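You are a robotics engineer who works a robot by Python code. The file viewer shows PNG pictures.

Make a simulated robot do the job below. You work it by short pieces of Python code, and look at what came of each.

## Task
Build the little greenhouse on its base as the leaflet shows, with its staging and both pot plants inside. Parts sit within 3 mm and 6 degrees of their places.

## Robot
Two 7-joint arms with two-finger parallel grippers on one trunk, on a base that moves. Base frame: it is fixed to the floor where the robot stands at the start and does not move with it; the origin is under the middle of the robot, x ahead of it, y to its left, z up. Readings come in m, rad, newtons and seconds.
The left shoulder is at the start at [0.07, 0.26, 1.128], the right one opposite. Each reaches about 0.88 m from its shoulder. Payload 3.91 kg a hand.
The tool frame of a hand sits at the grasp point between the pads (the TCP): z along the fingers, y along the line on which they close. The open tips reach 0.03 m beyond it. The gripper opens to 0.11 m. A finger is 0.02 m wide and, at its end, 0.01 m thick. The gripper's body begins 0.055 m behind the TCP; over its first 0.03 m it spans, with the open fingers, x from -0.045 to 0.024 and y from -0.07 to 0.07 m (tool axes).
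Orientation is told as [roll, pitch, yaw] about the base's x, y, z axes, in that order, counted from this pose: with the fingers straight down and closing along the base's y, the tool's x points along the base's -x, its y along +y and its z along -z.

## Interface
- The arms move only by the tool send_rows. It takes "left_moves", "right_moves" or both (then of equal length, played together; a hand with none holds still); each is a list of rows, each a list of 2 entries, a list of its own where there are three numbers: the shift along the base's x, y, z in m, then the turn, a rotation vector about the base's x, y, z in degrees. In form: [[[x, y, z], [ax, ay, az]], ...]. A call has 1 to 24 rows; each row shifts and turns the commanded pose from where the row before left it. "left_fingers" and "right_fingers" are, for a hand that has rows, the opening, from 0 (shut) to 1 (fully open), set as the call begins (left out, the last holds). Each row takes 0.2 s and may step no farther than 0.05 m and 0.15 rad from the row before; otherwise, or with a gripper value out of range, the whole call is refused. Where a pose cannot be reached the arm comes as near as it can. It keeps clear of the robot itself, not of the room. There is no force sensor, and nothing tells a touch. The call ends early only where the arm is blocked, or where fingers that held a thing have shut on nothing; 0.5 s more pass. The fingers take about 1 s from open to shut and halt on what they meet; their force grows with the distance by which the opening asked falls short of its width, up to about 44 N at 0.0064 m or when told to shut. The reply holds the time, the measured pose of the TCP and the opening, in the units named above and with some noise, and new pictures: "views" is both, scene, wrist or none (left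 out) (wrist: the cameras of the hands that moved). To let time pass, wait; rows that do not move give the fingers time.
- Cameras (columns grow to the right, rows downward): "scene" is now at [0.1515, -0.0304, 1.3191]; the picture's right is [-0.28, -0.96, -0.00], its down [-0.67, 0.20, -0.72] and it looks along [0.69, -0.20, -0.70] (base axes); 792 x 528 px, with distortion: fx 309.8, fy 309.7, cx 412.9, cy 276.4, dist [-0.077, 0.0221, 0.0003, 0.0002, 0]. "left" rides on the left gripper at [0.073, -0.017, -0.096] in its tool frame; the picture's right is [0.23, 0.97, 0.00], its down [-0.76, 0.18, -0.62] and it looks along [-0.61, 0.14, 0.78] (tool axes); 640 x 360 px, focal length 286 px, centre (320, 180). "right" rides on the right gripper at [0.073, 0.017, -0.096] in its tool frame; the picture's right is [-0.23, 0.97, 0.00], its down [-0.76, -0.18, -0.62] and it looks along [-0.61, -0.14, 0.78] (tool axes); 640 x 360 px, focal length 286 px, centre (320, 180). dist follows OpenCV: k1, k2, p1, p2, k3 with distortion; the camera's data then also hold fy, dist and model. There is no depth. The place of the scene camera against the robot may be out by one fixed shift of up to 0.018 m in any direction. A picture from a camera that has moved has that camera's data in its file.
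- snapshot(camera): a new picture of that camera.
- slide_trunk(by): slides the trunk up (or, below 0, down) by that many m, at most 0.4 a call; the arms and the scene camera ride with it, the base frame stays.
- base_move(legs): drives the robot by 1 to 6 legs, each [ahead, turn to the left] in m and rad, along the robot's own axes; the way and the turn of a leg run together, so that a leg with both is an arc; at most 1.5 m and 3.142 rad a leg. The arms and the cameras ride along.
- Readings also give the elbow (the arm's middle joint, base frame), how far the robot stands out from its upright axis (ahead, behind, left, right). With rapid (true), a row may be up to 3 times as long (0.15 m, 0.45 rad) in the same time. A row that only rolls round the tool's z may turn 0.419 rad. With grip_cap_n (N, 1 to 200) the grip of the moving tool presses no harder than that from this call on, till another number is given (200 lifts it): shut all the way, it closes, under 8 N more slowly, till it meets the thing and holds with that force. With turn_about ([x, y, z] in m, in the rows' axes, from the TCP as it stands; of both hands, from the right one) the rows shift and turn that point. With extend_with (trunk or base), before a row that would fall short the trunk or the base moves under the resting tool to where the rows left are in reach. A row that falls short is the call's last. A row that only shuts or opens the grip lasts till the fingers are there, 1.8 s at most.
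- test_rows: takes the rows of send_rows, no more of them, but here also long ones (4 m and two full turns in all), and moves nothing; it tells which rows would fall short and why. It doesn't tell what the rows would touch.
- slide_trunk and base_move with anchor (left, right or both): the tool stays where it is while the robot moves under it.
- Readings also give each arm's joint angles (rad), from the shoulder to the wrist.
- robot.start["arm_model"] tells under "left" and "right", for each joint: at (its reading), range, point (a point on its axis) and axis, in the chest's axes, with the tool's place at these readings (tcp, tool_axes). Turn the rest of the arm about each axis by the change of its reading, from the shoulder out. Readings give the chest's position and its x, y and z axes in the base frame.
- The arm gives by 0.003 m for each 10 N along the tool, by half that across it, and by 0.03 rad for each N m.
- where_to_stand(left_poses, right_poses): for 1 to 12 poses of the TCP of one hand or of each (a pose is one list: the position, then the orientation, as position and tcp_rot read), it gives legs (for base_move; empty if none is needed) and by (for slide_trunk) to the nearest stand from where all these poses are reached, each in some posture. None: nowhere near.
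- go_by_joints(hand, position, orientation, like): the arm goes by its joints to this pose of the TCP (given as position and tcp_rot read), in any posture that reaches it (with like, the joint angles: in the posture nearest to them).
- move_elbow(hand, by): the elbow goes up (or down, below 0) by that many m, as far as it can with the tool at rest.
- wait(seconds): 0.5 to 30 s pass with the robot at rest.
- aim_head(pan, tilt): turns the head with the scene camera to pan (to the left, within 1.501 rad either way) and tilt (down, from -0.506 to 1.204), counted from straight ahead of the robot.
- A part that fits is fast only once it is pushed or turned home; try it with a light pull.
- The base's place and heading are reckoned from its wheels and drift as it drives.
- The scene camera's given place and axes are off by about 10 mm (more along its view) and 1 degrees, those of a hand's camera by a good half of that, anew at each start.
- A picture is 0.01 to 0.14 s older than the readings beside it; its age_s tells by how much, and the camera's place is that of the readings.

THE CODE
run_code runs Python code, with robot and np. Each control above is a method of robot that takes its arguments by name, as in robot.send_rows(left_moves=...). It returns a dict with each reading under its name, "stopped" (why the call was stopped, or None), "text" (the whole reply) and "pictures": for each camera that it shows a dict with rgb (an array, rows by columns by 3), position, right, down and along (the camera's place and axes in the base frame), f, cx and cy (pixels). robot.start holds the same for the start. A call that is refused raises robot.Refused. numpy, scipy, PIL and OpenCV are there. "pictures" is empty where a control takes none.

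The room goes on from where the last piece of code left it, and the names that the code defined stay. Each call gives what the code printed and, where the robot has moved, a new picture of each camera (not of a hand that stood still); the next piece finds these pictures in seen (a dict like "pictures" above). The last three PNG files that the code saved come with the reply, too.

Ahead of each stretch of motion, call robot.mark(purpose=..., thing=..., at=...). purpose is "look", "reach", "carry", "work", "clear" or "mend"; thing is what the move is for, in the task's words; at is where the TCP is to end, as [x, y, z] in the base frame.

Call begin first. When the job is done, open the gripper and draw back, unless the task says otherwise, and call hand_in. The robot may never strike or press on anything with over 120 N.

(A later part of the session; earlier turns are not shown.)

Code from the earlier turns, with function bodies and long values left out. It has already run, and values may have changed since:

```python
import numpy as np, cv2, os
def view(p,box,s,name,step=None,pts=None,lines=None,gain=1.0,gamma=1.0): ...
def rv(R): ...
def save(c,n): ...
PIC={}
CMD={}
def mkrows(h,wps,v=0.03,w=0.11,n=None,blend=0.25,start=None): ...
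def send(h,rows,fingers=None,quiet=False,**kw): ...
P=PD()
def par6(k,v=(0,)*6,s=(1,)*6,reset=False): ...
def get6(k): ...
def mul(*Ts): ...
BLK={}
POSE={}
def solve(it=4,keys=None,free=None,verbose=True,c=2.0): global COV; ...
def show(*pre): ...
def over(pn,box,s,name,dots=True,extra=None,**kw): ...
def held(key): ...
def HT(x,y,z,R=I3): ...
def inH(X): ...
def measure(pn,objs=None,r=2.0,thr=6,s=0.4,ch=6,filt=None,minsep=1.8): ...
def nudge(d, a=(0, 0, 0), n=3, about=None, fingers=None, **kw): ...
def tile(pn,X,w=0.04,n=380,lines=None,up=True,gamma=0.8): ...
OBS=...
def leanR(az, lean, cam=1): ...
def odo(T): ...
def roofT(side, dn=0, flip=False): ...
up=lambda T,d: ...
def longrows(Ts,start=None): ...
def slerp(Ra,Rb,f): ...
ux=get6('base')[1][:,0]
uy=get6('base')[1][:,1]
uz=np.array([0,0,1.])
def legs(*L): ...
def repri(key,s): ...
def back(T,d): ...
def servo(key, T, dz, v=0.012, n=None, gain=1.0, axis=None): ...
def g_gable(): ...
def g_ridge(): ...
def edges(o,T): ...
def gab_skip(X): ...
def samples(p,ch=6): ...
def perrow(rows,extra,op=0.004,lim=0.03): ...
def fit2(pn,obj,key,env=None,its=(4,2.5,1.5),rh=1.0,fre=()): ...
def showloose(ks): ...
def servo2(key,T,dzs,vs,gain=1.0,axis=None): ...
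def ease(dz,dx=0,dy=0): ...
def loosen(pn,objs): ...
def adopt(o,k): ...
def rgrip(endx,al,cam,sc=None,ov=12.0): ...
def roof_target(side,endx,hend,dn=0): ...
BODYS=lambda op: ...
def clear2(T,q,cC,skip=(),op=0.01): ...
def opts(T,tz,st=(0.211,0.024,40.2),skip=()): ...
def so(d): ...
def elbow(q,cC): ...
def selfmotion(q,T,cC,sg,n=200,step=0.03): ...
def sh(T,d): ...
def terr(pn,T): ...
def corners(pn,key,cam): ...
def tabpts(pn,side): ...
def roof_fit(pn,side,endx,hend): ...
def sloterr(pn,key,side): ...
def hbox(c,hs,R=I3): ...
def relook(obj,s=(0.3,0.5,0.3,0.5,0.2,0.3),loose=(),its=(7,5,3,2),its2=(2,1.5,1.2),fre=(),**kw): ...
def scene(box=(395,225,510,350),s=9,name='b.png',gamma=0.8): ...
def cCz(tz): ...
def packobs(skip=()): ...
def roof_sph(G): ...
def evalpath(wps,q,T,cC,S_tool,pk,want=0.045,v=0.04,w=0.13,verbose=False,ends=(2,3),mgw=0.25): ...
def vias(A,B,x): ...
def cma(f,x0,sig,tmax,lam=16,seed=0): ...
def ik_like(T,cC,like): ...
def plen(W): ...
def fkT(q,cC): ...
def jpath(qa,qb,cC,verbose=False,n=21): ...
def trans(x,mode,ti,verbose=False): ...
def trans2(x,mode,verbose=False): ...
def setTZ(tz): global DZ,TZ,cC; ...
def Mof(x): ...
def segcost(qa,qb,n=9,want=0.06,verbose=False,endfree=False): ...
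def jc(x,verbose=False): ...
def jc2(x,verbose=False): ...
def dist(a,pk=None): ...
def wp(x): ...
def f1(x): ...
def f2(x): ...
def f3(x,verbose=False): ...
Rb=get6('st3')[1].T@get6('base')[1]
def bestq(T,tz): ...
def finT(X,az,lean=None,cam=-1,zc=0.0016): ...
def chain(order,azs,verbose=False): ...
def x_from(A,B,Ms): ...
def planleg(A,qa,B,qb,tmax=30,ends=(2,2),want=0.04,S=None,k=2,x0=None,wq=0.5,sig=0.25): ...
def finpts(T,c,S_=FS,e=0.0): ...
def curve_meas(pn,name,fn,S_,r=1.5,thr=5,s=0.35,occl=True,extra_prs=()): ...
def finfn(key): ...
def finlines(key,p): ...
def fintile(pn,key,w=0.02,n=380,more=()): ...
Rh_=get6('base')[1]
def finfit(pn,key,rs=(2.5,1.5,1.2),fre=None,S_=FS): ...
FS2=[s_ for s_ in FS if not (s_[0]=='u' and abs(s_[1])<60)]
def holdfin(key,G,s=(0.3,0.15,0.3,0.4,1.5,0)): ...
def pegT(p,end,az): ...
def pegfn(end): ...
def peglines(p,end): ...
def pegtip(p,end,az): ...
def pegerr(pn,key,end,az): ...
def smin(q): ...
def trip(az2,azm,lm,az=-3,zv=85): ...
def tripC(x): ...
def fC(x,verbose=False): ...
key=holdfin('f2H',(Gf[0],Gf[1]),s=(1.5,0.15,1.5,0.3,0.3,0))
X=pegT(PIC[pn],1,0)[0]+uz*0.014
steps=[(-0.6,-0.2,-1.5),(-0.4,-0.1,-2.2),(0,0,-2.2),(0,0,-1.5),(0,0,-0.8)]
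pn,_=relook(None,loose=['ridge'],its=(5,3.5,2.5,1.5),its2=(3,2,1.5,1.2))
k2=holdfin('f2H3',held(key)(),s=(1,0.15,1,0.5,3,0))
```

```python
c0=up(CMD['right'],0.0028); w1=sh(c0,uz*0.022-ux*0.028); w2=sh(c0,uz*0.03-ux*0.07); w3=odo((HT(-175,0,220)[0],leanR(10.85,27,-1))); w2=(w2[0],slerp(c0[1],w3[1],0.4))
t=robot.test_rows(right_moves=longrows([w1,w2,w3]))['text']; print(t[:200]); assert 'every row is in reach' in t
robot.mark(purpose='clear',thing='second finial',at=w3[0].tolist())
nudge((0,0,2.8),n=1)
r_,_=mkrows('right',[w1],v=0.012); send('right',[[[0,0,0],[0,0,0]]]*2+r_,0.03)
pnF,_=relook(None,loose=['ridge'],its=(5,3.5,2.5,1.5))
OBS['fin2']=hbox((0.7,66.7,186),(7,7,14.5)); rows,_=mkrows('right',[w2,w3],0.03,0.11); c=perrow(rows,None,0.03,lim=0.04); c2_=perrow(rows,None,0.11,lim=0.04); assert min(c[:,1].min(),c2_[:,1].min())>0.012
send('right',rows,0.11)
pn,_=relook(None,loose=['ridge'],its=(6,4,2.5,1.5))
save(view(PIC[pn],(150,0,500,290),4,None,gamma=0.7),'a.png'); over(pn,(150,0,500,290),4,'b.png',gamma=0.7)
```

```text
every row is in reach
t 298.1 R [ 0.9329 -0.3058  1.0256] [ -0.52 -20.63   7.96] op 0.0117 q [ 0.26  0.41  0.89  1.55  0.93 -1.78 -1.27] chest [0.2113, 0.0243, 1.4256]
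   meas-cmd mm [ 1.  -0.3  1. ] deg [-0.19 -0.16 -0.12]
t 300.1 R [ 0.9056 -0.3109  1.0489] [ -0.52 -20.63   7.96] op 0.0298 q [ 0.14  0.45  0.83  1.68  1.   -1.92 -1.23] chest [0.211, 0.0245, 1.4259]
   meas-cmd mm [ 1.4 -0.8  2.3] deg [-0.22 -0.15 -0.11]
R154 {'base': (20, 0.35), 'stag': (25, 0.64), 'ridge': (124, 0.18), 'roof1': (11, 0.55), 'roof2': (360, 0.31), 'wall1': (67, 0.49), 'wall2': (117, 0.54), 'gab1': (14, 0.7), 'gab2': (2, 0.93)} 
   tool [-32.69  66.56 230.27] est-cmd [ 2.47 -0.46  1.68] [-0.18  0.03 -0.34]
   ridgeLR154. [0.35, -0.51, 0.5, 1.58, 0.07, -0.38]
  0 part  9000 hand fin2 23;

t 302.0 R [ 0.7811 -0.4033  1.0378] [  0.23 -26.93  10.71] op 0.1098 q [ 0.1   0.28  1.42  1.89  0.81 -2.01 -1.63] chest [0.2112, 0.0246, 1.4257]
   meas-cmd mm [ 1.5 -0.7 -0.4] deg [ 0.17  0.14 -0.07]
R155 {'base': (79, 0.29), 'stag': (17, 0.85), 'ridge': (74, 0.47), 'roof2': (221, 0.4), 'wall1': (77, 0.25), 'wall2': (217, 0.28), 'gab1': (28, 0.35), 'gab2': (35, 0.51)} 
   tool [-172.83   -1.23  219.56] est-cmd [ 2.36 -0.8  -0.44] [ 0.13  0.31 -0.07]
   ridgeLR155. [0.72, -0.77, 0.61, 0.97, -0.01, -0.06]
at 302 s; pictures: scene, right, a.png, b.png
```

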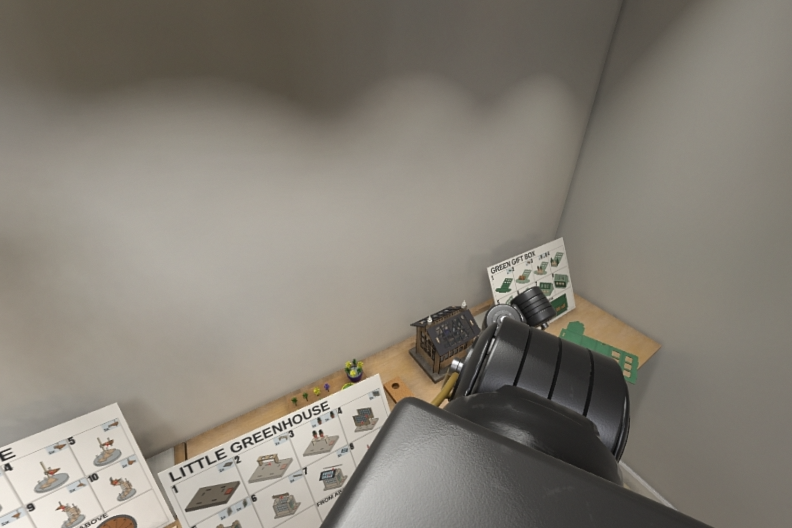

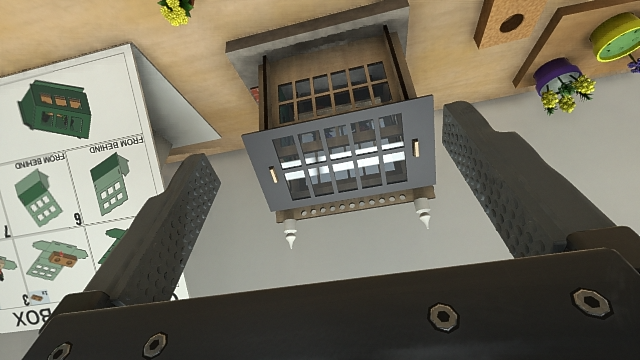

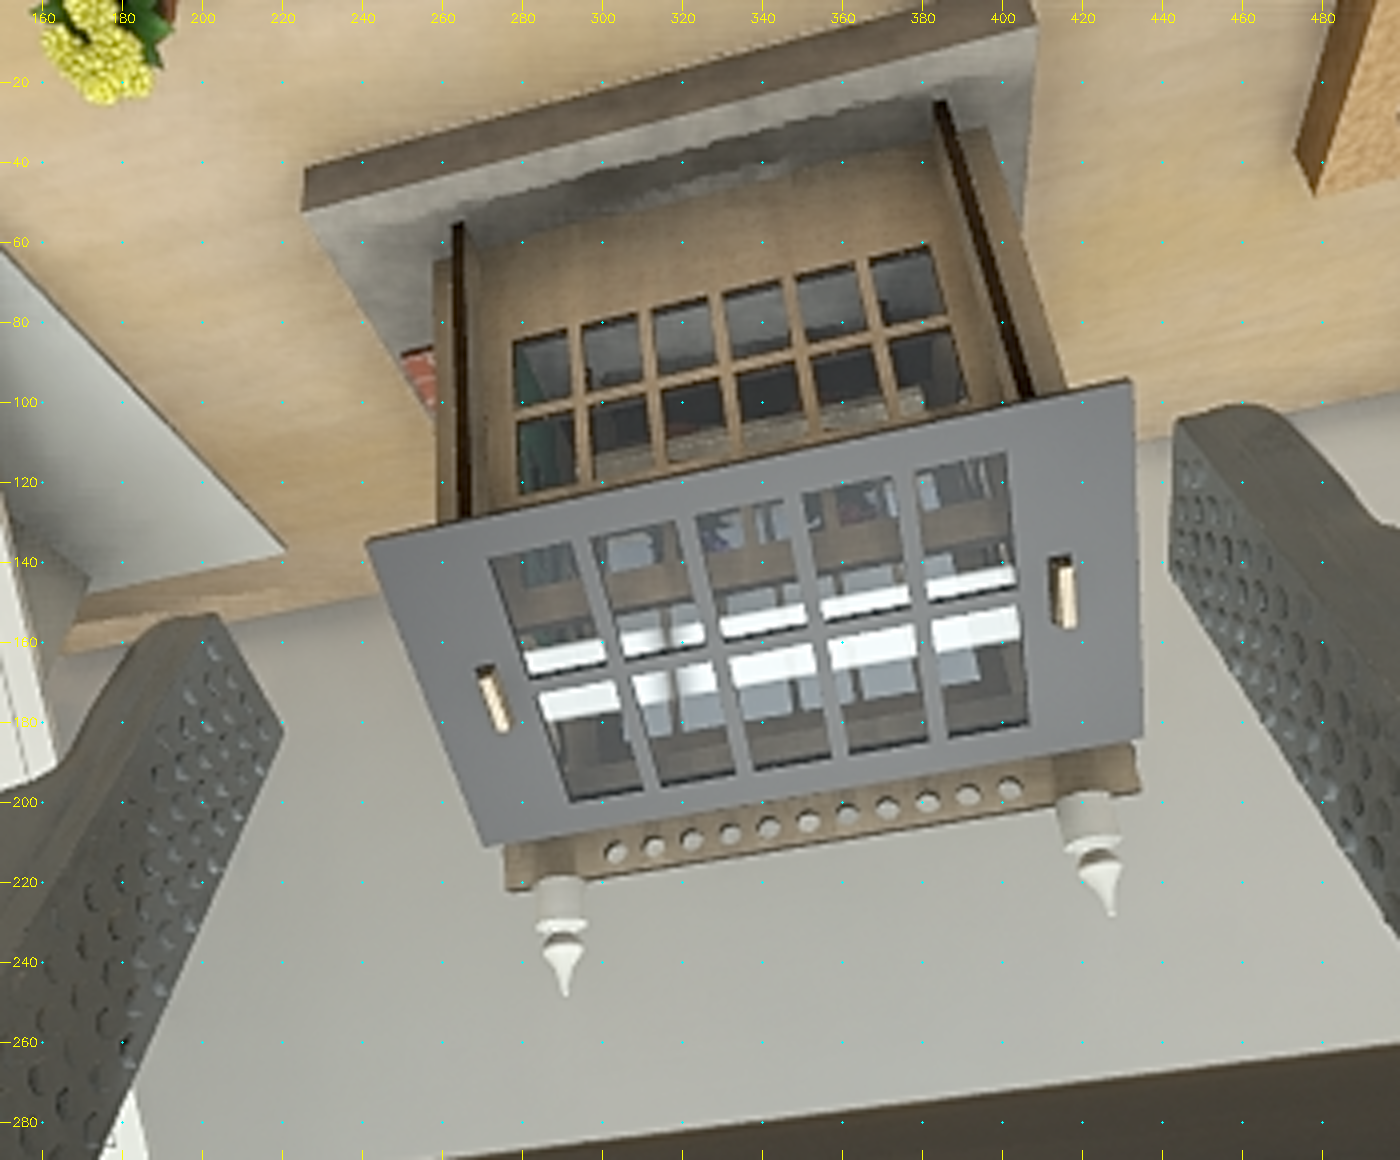

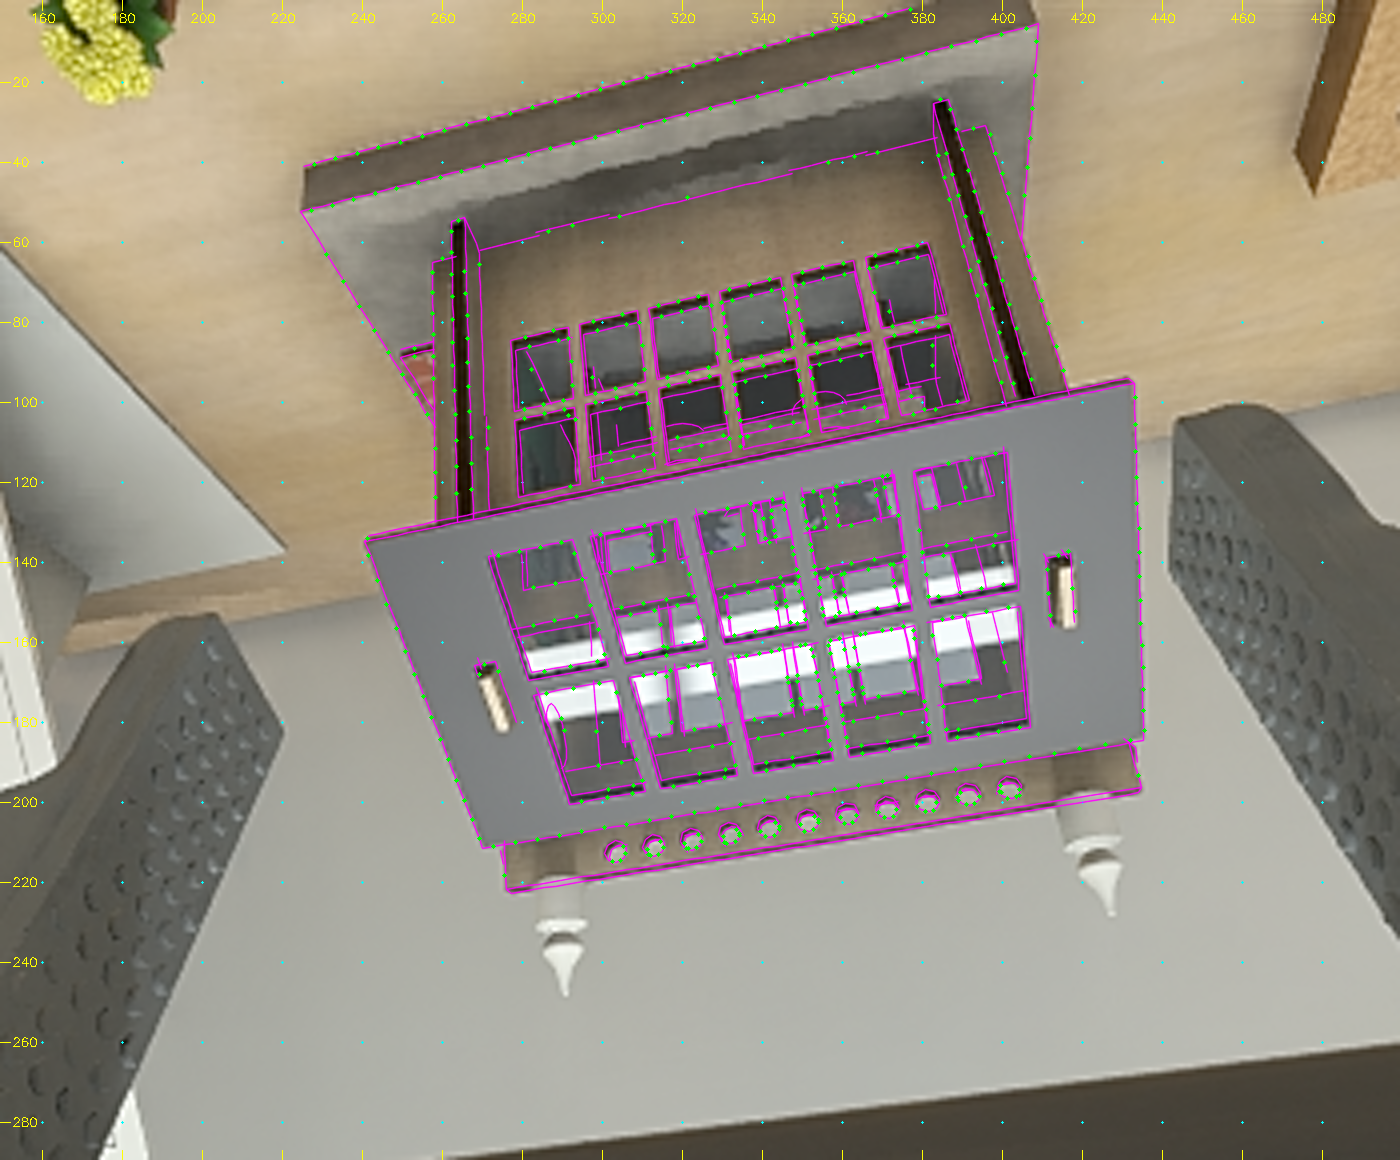

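```python
pics=['R137','R140','R144','R149','R151','R154','R155']; parts=['wall1','wall2','gab1','gab2','ridge','roof1','roof2','stag']; FK={}
for o in parts:
    T=POSE[PIC['R154']['state'][o]](PIC['R154']); k=o+'Z'; par6(k,s=(0.7,0.7,0.5,1.5 if o=='ridge' else 0.6,0.3,0.4),reset=True); POSE[k]=lambda p,T=T,k=k:mul(T,get6(k)); FK[o]=k
    for p_ in pics: PIC[p_]['state'][o]=k
for end,k in((-1,'fDZ'),(1,'fLZ')):
    par6(k,s=(0.4,0.4,1,1.5,1.5,0),reset=True)
    def pf(p,end=end,k=k):
        T=POSE['ridgeZ'](p); z=T[1][:,2]; x=np.cross(uy,z); x/=np.linalg.norm(x); return mul((pegT(PIC['R155'],end,0)[0],np.array([x,np.cross(z,x),z]).T),get6(k))
    POSE[k]=pf
for k in [k for k in BLK if k[0] in pics and k[1]=='cv']: del BLK[k]
fre=tuple(['pic%s.'%p_ for p_ in pics]+[k+'.' for k in FK.values()]+['fDZ.','fLZ.'])
for r in (1.8,1.3):
    for p_ in pics: measure(p_,parts+['base'],r=r)
    for p_,k in (('R144','fDZ'),('R154','fDZ'),('R155','fDZ'),('R154','fLZ'),('R155','fLZ')): curve_meas(p_,k,finfn(k),FS2,r=r)
    solve(2,keys=lambda k:k[0] in pics,free=lambda u:u.startswith(fre))
for o in parts:
    t,R=POSE[FK[o]](None); Rl=Rh_.T@R
    if o[:4]=='roof':
        sd=1 if o=='roof1' else -1; Tn=min((roofT(sd,0,f) for f in(0,1)),key=lambda T:np.linalg.norm(rv(R@T[1].T))); c=np.array([0,0,0.043]); print(o,'centre err',((t+R@c-Tn[0]-Tn[1]@c)@Rh_*1e3).round(2),'ang %.2f'%np.degrees(np.linalg.norm(rv(R@Tn[1].T))))
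    else: print(o,inH(t).round(2),'ang',np.degrees(rv(Rl@np.round(Rl).T)).round(2))
for k in('fDZ','fLZ'):
    t,R=POSE[k](None); print(k,'foot',inH(t).round(2),'mid',inH(t+R[:,2]*0.014).round(2),'tip',inH(t+R[:,2]*0.028).round(2),'tilt',np.degrees(R[:,2]@Rh_)[:2].round(2)); show(k)
print(P['G.ha'],{k:round(P[k],2) for k in P if k.startswith(('G.','W.','B.'))})
save(np.hstack([fintile(p_,k,0.02,380) for p_,k in (('R154','fDZ'),('R155','fDZ'),('R154','fLZ'),('R155','fLZ'))]),'a.png'); scene((395,290,500,390),9)
```

```text
solve n 3936 med 0.18 >3: 64 step 0.189
solve n 3920 med 0.17 >3: 8 step 0.045
wall1 [48.15  0.11  0.22] ang [0.12 0.07 0.09]
wall2 [-48.     0.06   0.51] ang [0.06 0.16 0.01]
gab1 [  0.25 -66.44   0.22] ang [-0.23  0.12 -0.25]
gab2 [ 0.05 65.93  0.4 ] ang [-0.11  0.04  0.22]
ridge [  0.07   0.28 142.81] ang [0.06 1.24 0.05]
roof1 centre err [ 0.75  0.49 -0.  ] ang 0.11
roof2 centre err [ 0.01 -0.57 -0.03] ang 0.18
stag [19.73 -0.1  41.91] ang [-0.01 -0.07 -0.  ]
fDZ foot [  0.68 -65.82 173.13] mid [  0.91 -66.06 187.13] tip [  1.15 -66.29 201.13] tilt [ 0.96 -0.95]
fDZ .x=-0.11(0.12) .y=-0.07(0.11) .z=0.39(0.11) .a=0.89(0.35) .b=-0.28(0.45) .c=0.00(0.00)
fLZ foot [  0.47  66.38 173.45] mid [  0.82  66.32 187.44] tip [  1.17  66.26 201.44] tilt [ 1.44 -0.25]
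fLZ .x=-0.21(0.19) .y=0.14(0.09) .z=0.56(0.15) .a=0.19(0.31) .b=0.20(0.63) .c=0.00(0.00)
162.8236487712242 {'B.hw': np.float64(75.05), 'B.yl': np.float64(90.17), 'B.yr': np.float64(104.76), 'B.t': np.float64(17.67), 'B.sx': np.float64(48.06), 'B.sy': np.float64(35.98), 'B.sl': np.float64(10.8), 'B.sw': np.float64(2.52), 'B.gx': np.float64(19.75), 'B.gy': np.float64(48.0), 'B.gl': np.float64(8.5), 'B.dx': np.float64(20.16), 'B.dy0': np.float64(75.24), 'B.dy1': np.float64(100.62), 'B.dt': np.float64(3.09), 'W.hl': np.float64(78.0), 'W.h': np.float64(124.85), 'W.gx': np.float64(65.95), 'W.sw': np.float64(2.26), 'W.sb': np.float64(59.78), 'W.cx': np.float64(1.66), 'W.cz': np.float64(2.17), 'W.px': np.float64(19.15), 'W.wx': np.float64(8.05), 'W.z0': np.float64(47.93), 'W.pz': np.float64(27.34), 'W.wz': np.float64(12.15), 'W.t': np.float64(3.97), 'W.tl': np.float64(10.05), 'W.th': np.float64(8.49), 'G.hl': np.float64(61.06), 'G.ha': np.float64(162.82), 'G.be': np.float64(35.05), 'G.sw': np.float64(2.25), 'G.st': np.float64(60.52), 'G.cx': np.float64(1.7), 'G.cz': np.float64(2.2), 'G.nb': np.float64(150.77), 'G.nw': np.float64(2.25), 'G.ts': np.float64(49.0), 'G.tl': np.float64(8.05), 'G.th': np.float64(8.0), 'G.oz': np.float64(131.05), 'G.or': np.float64(8.9), 'G.t': np.float64(3.98), 'G.nc': np.float64(1.04), 'G.nz': np.float64(3.44)}
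at 302 s; pictures: a.png, b.png
```

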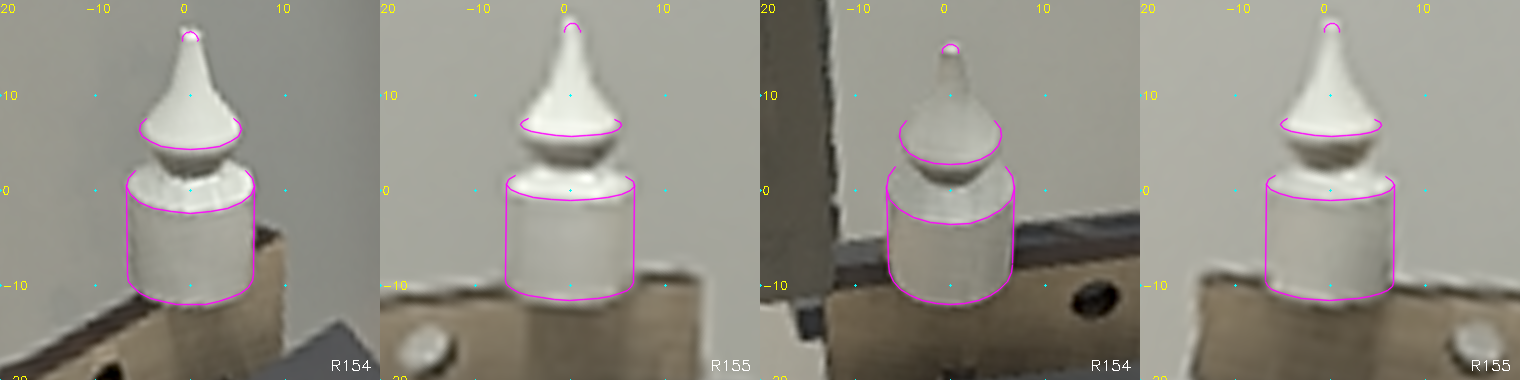

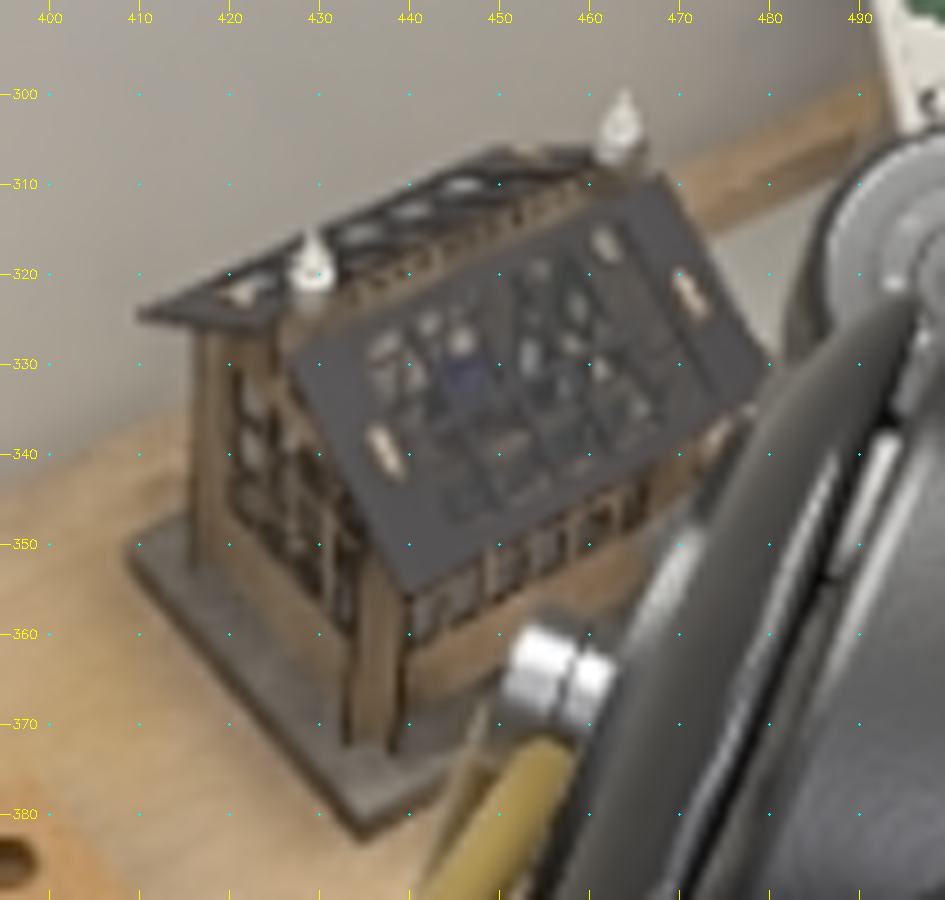

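Request:
hand_in()

```text
Handed in.
```

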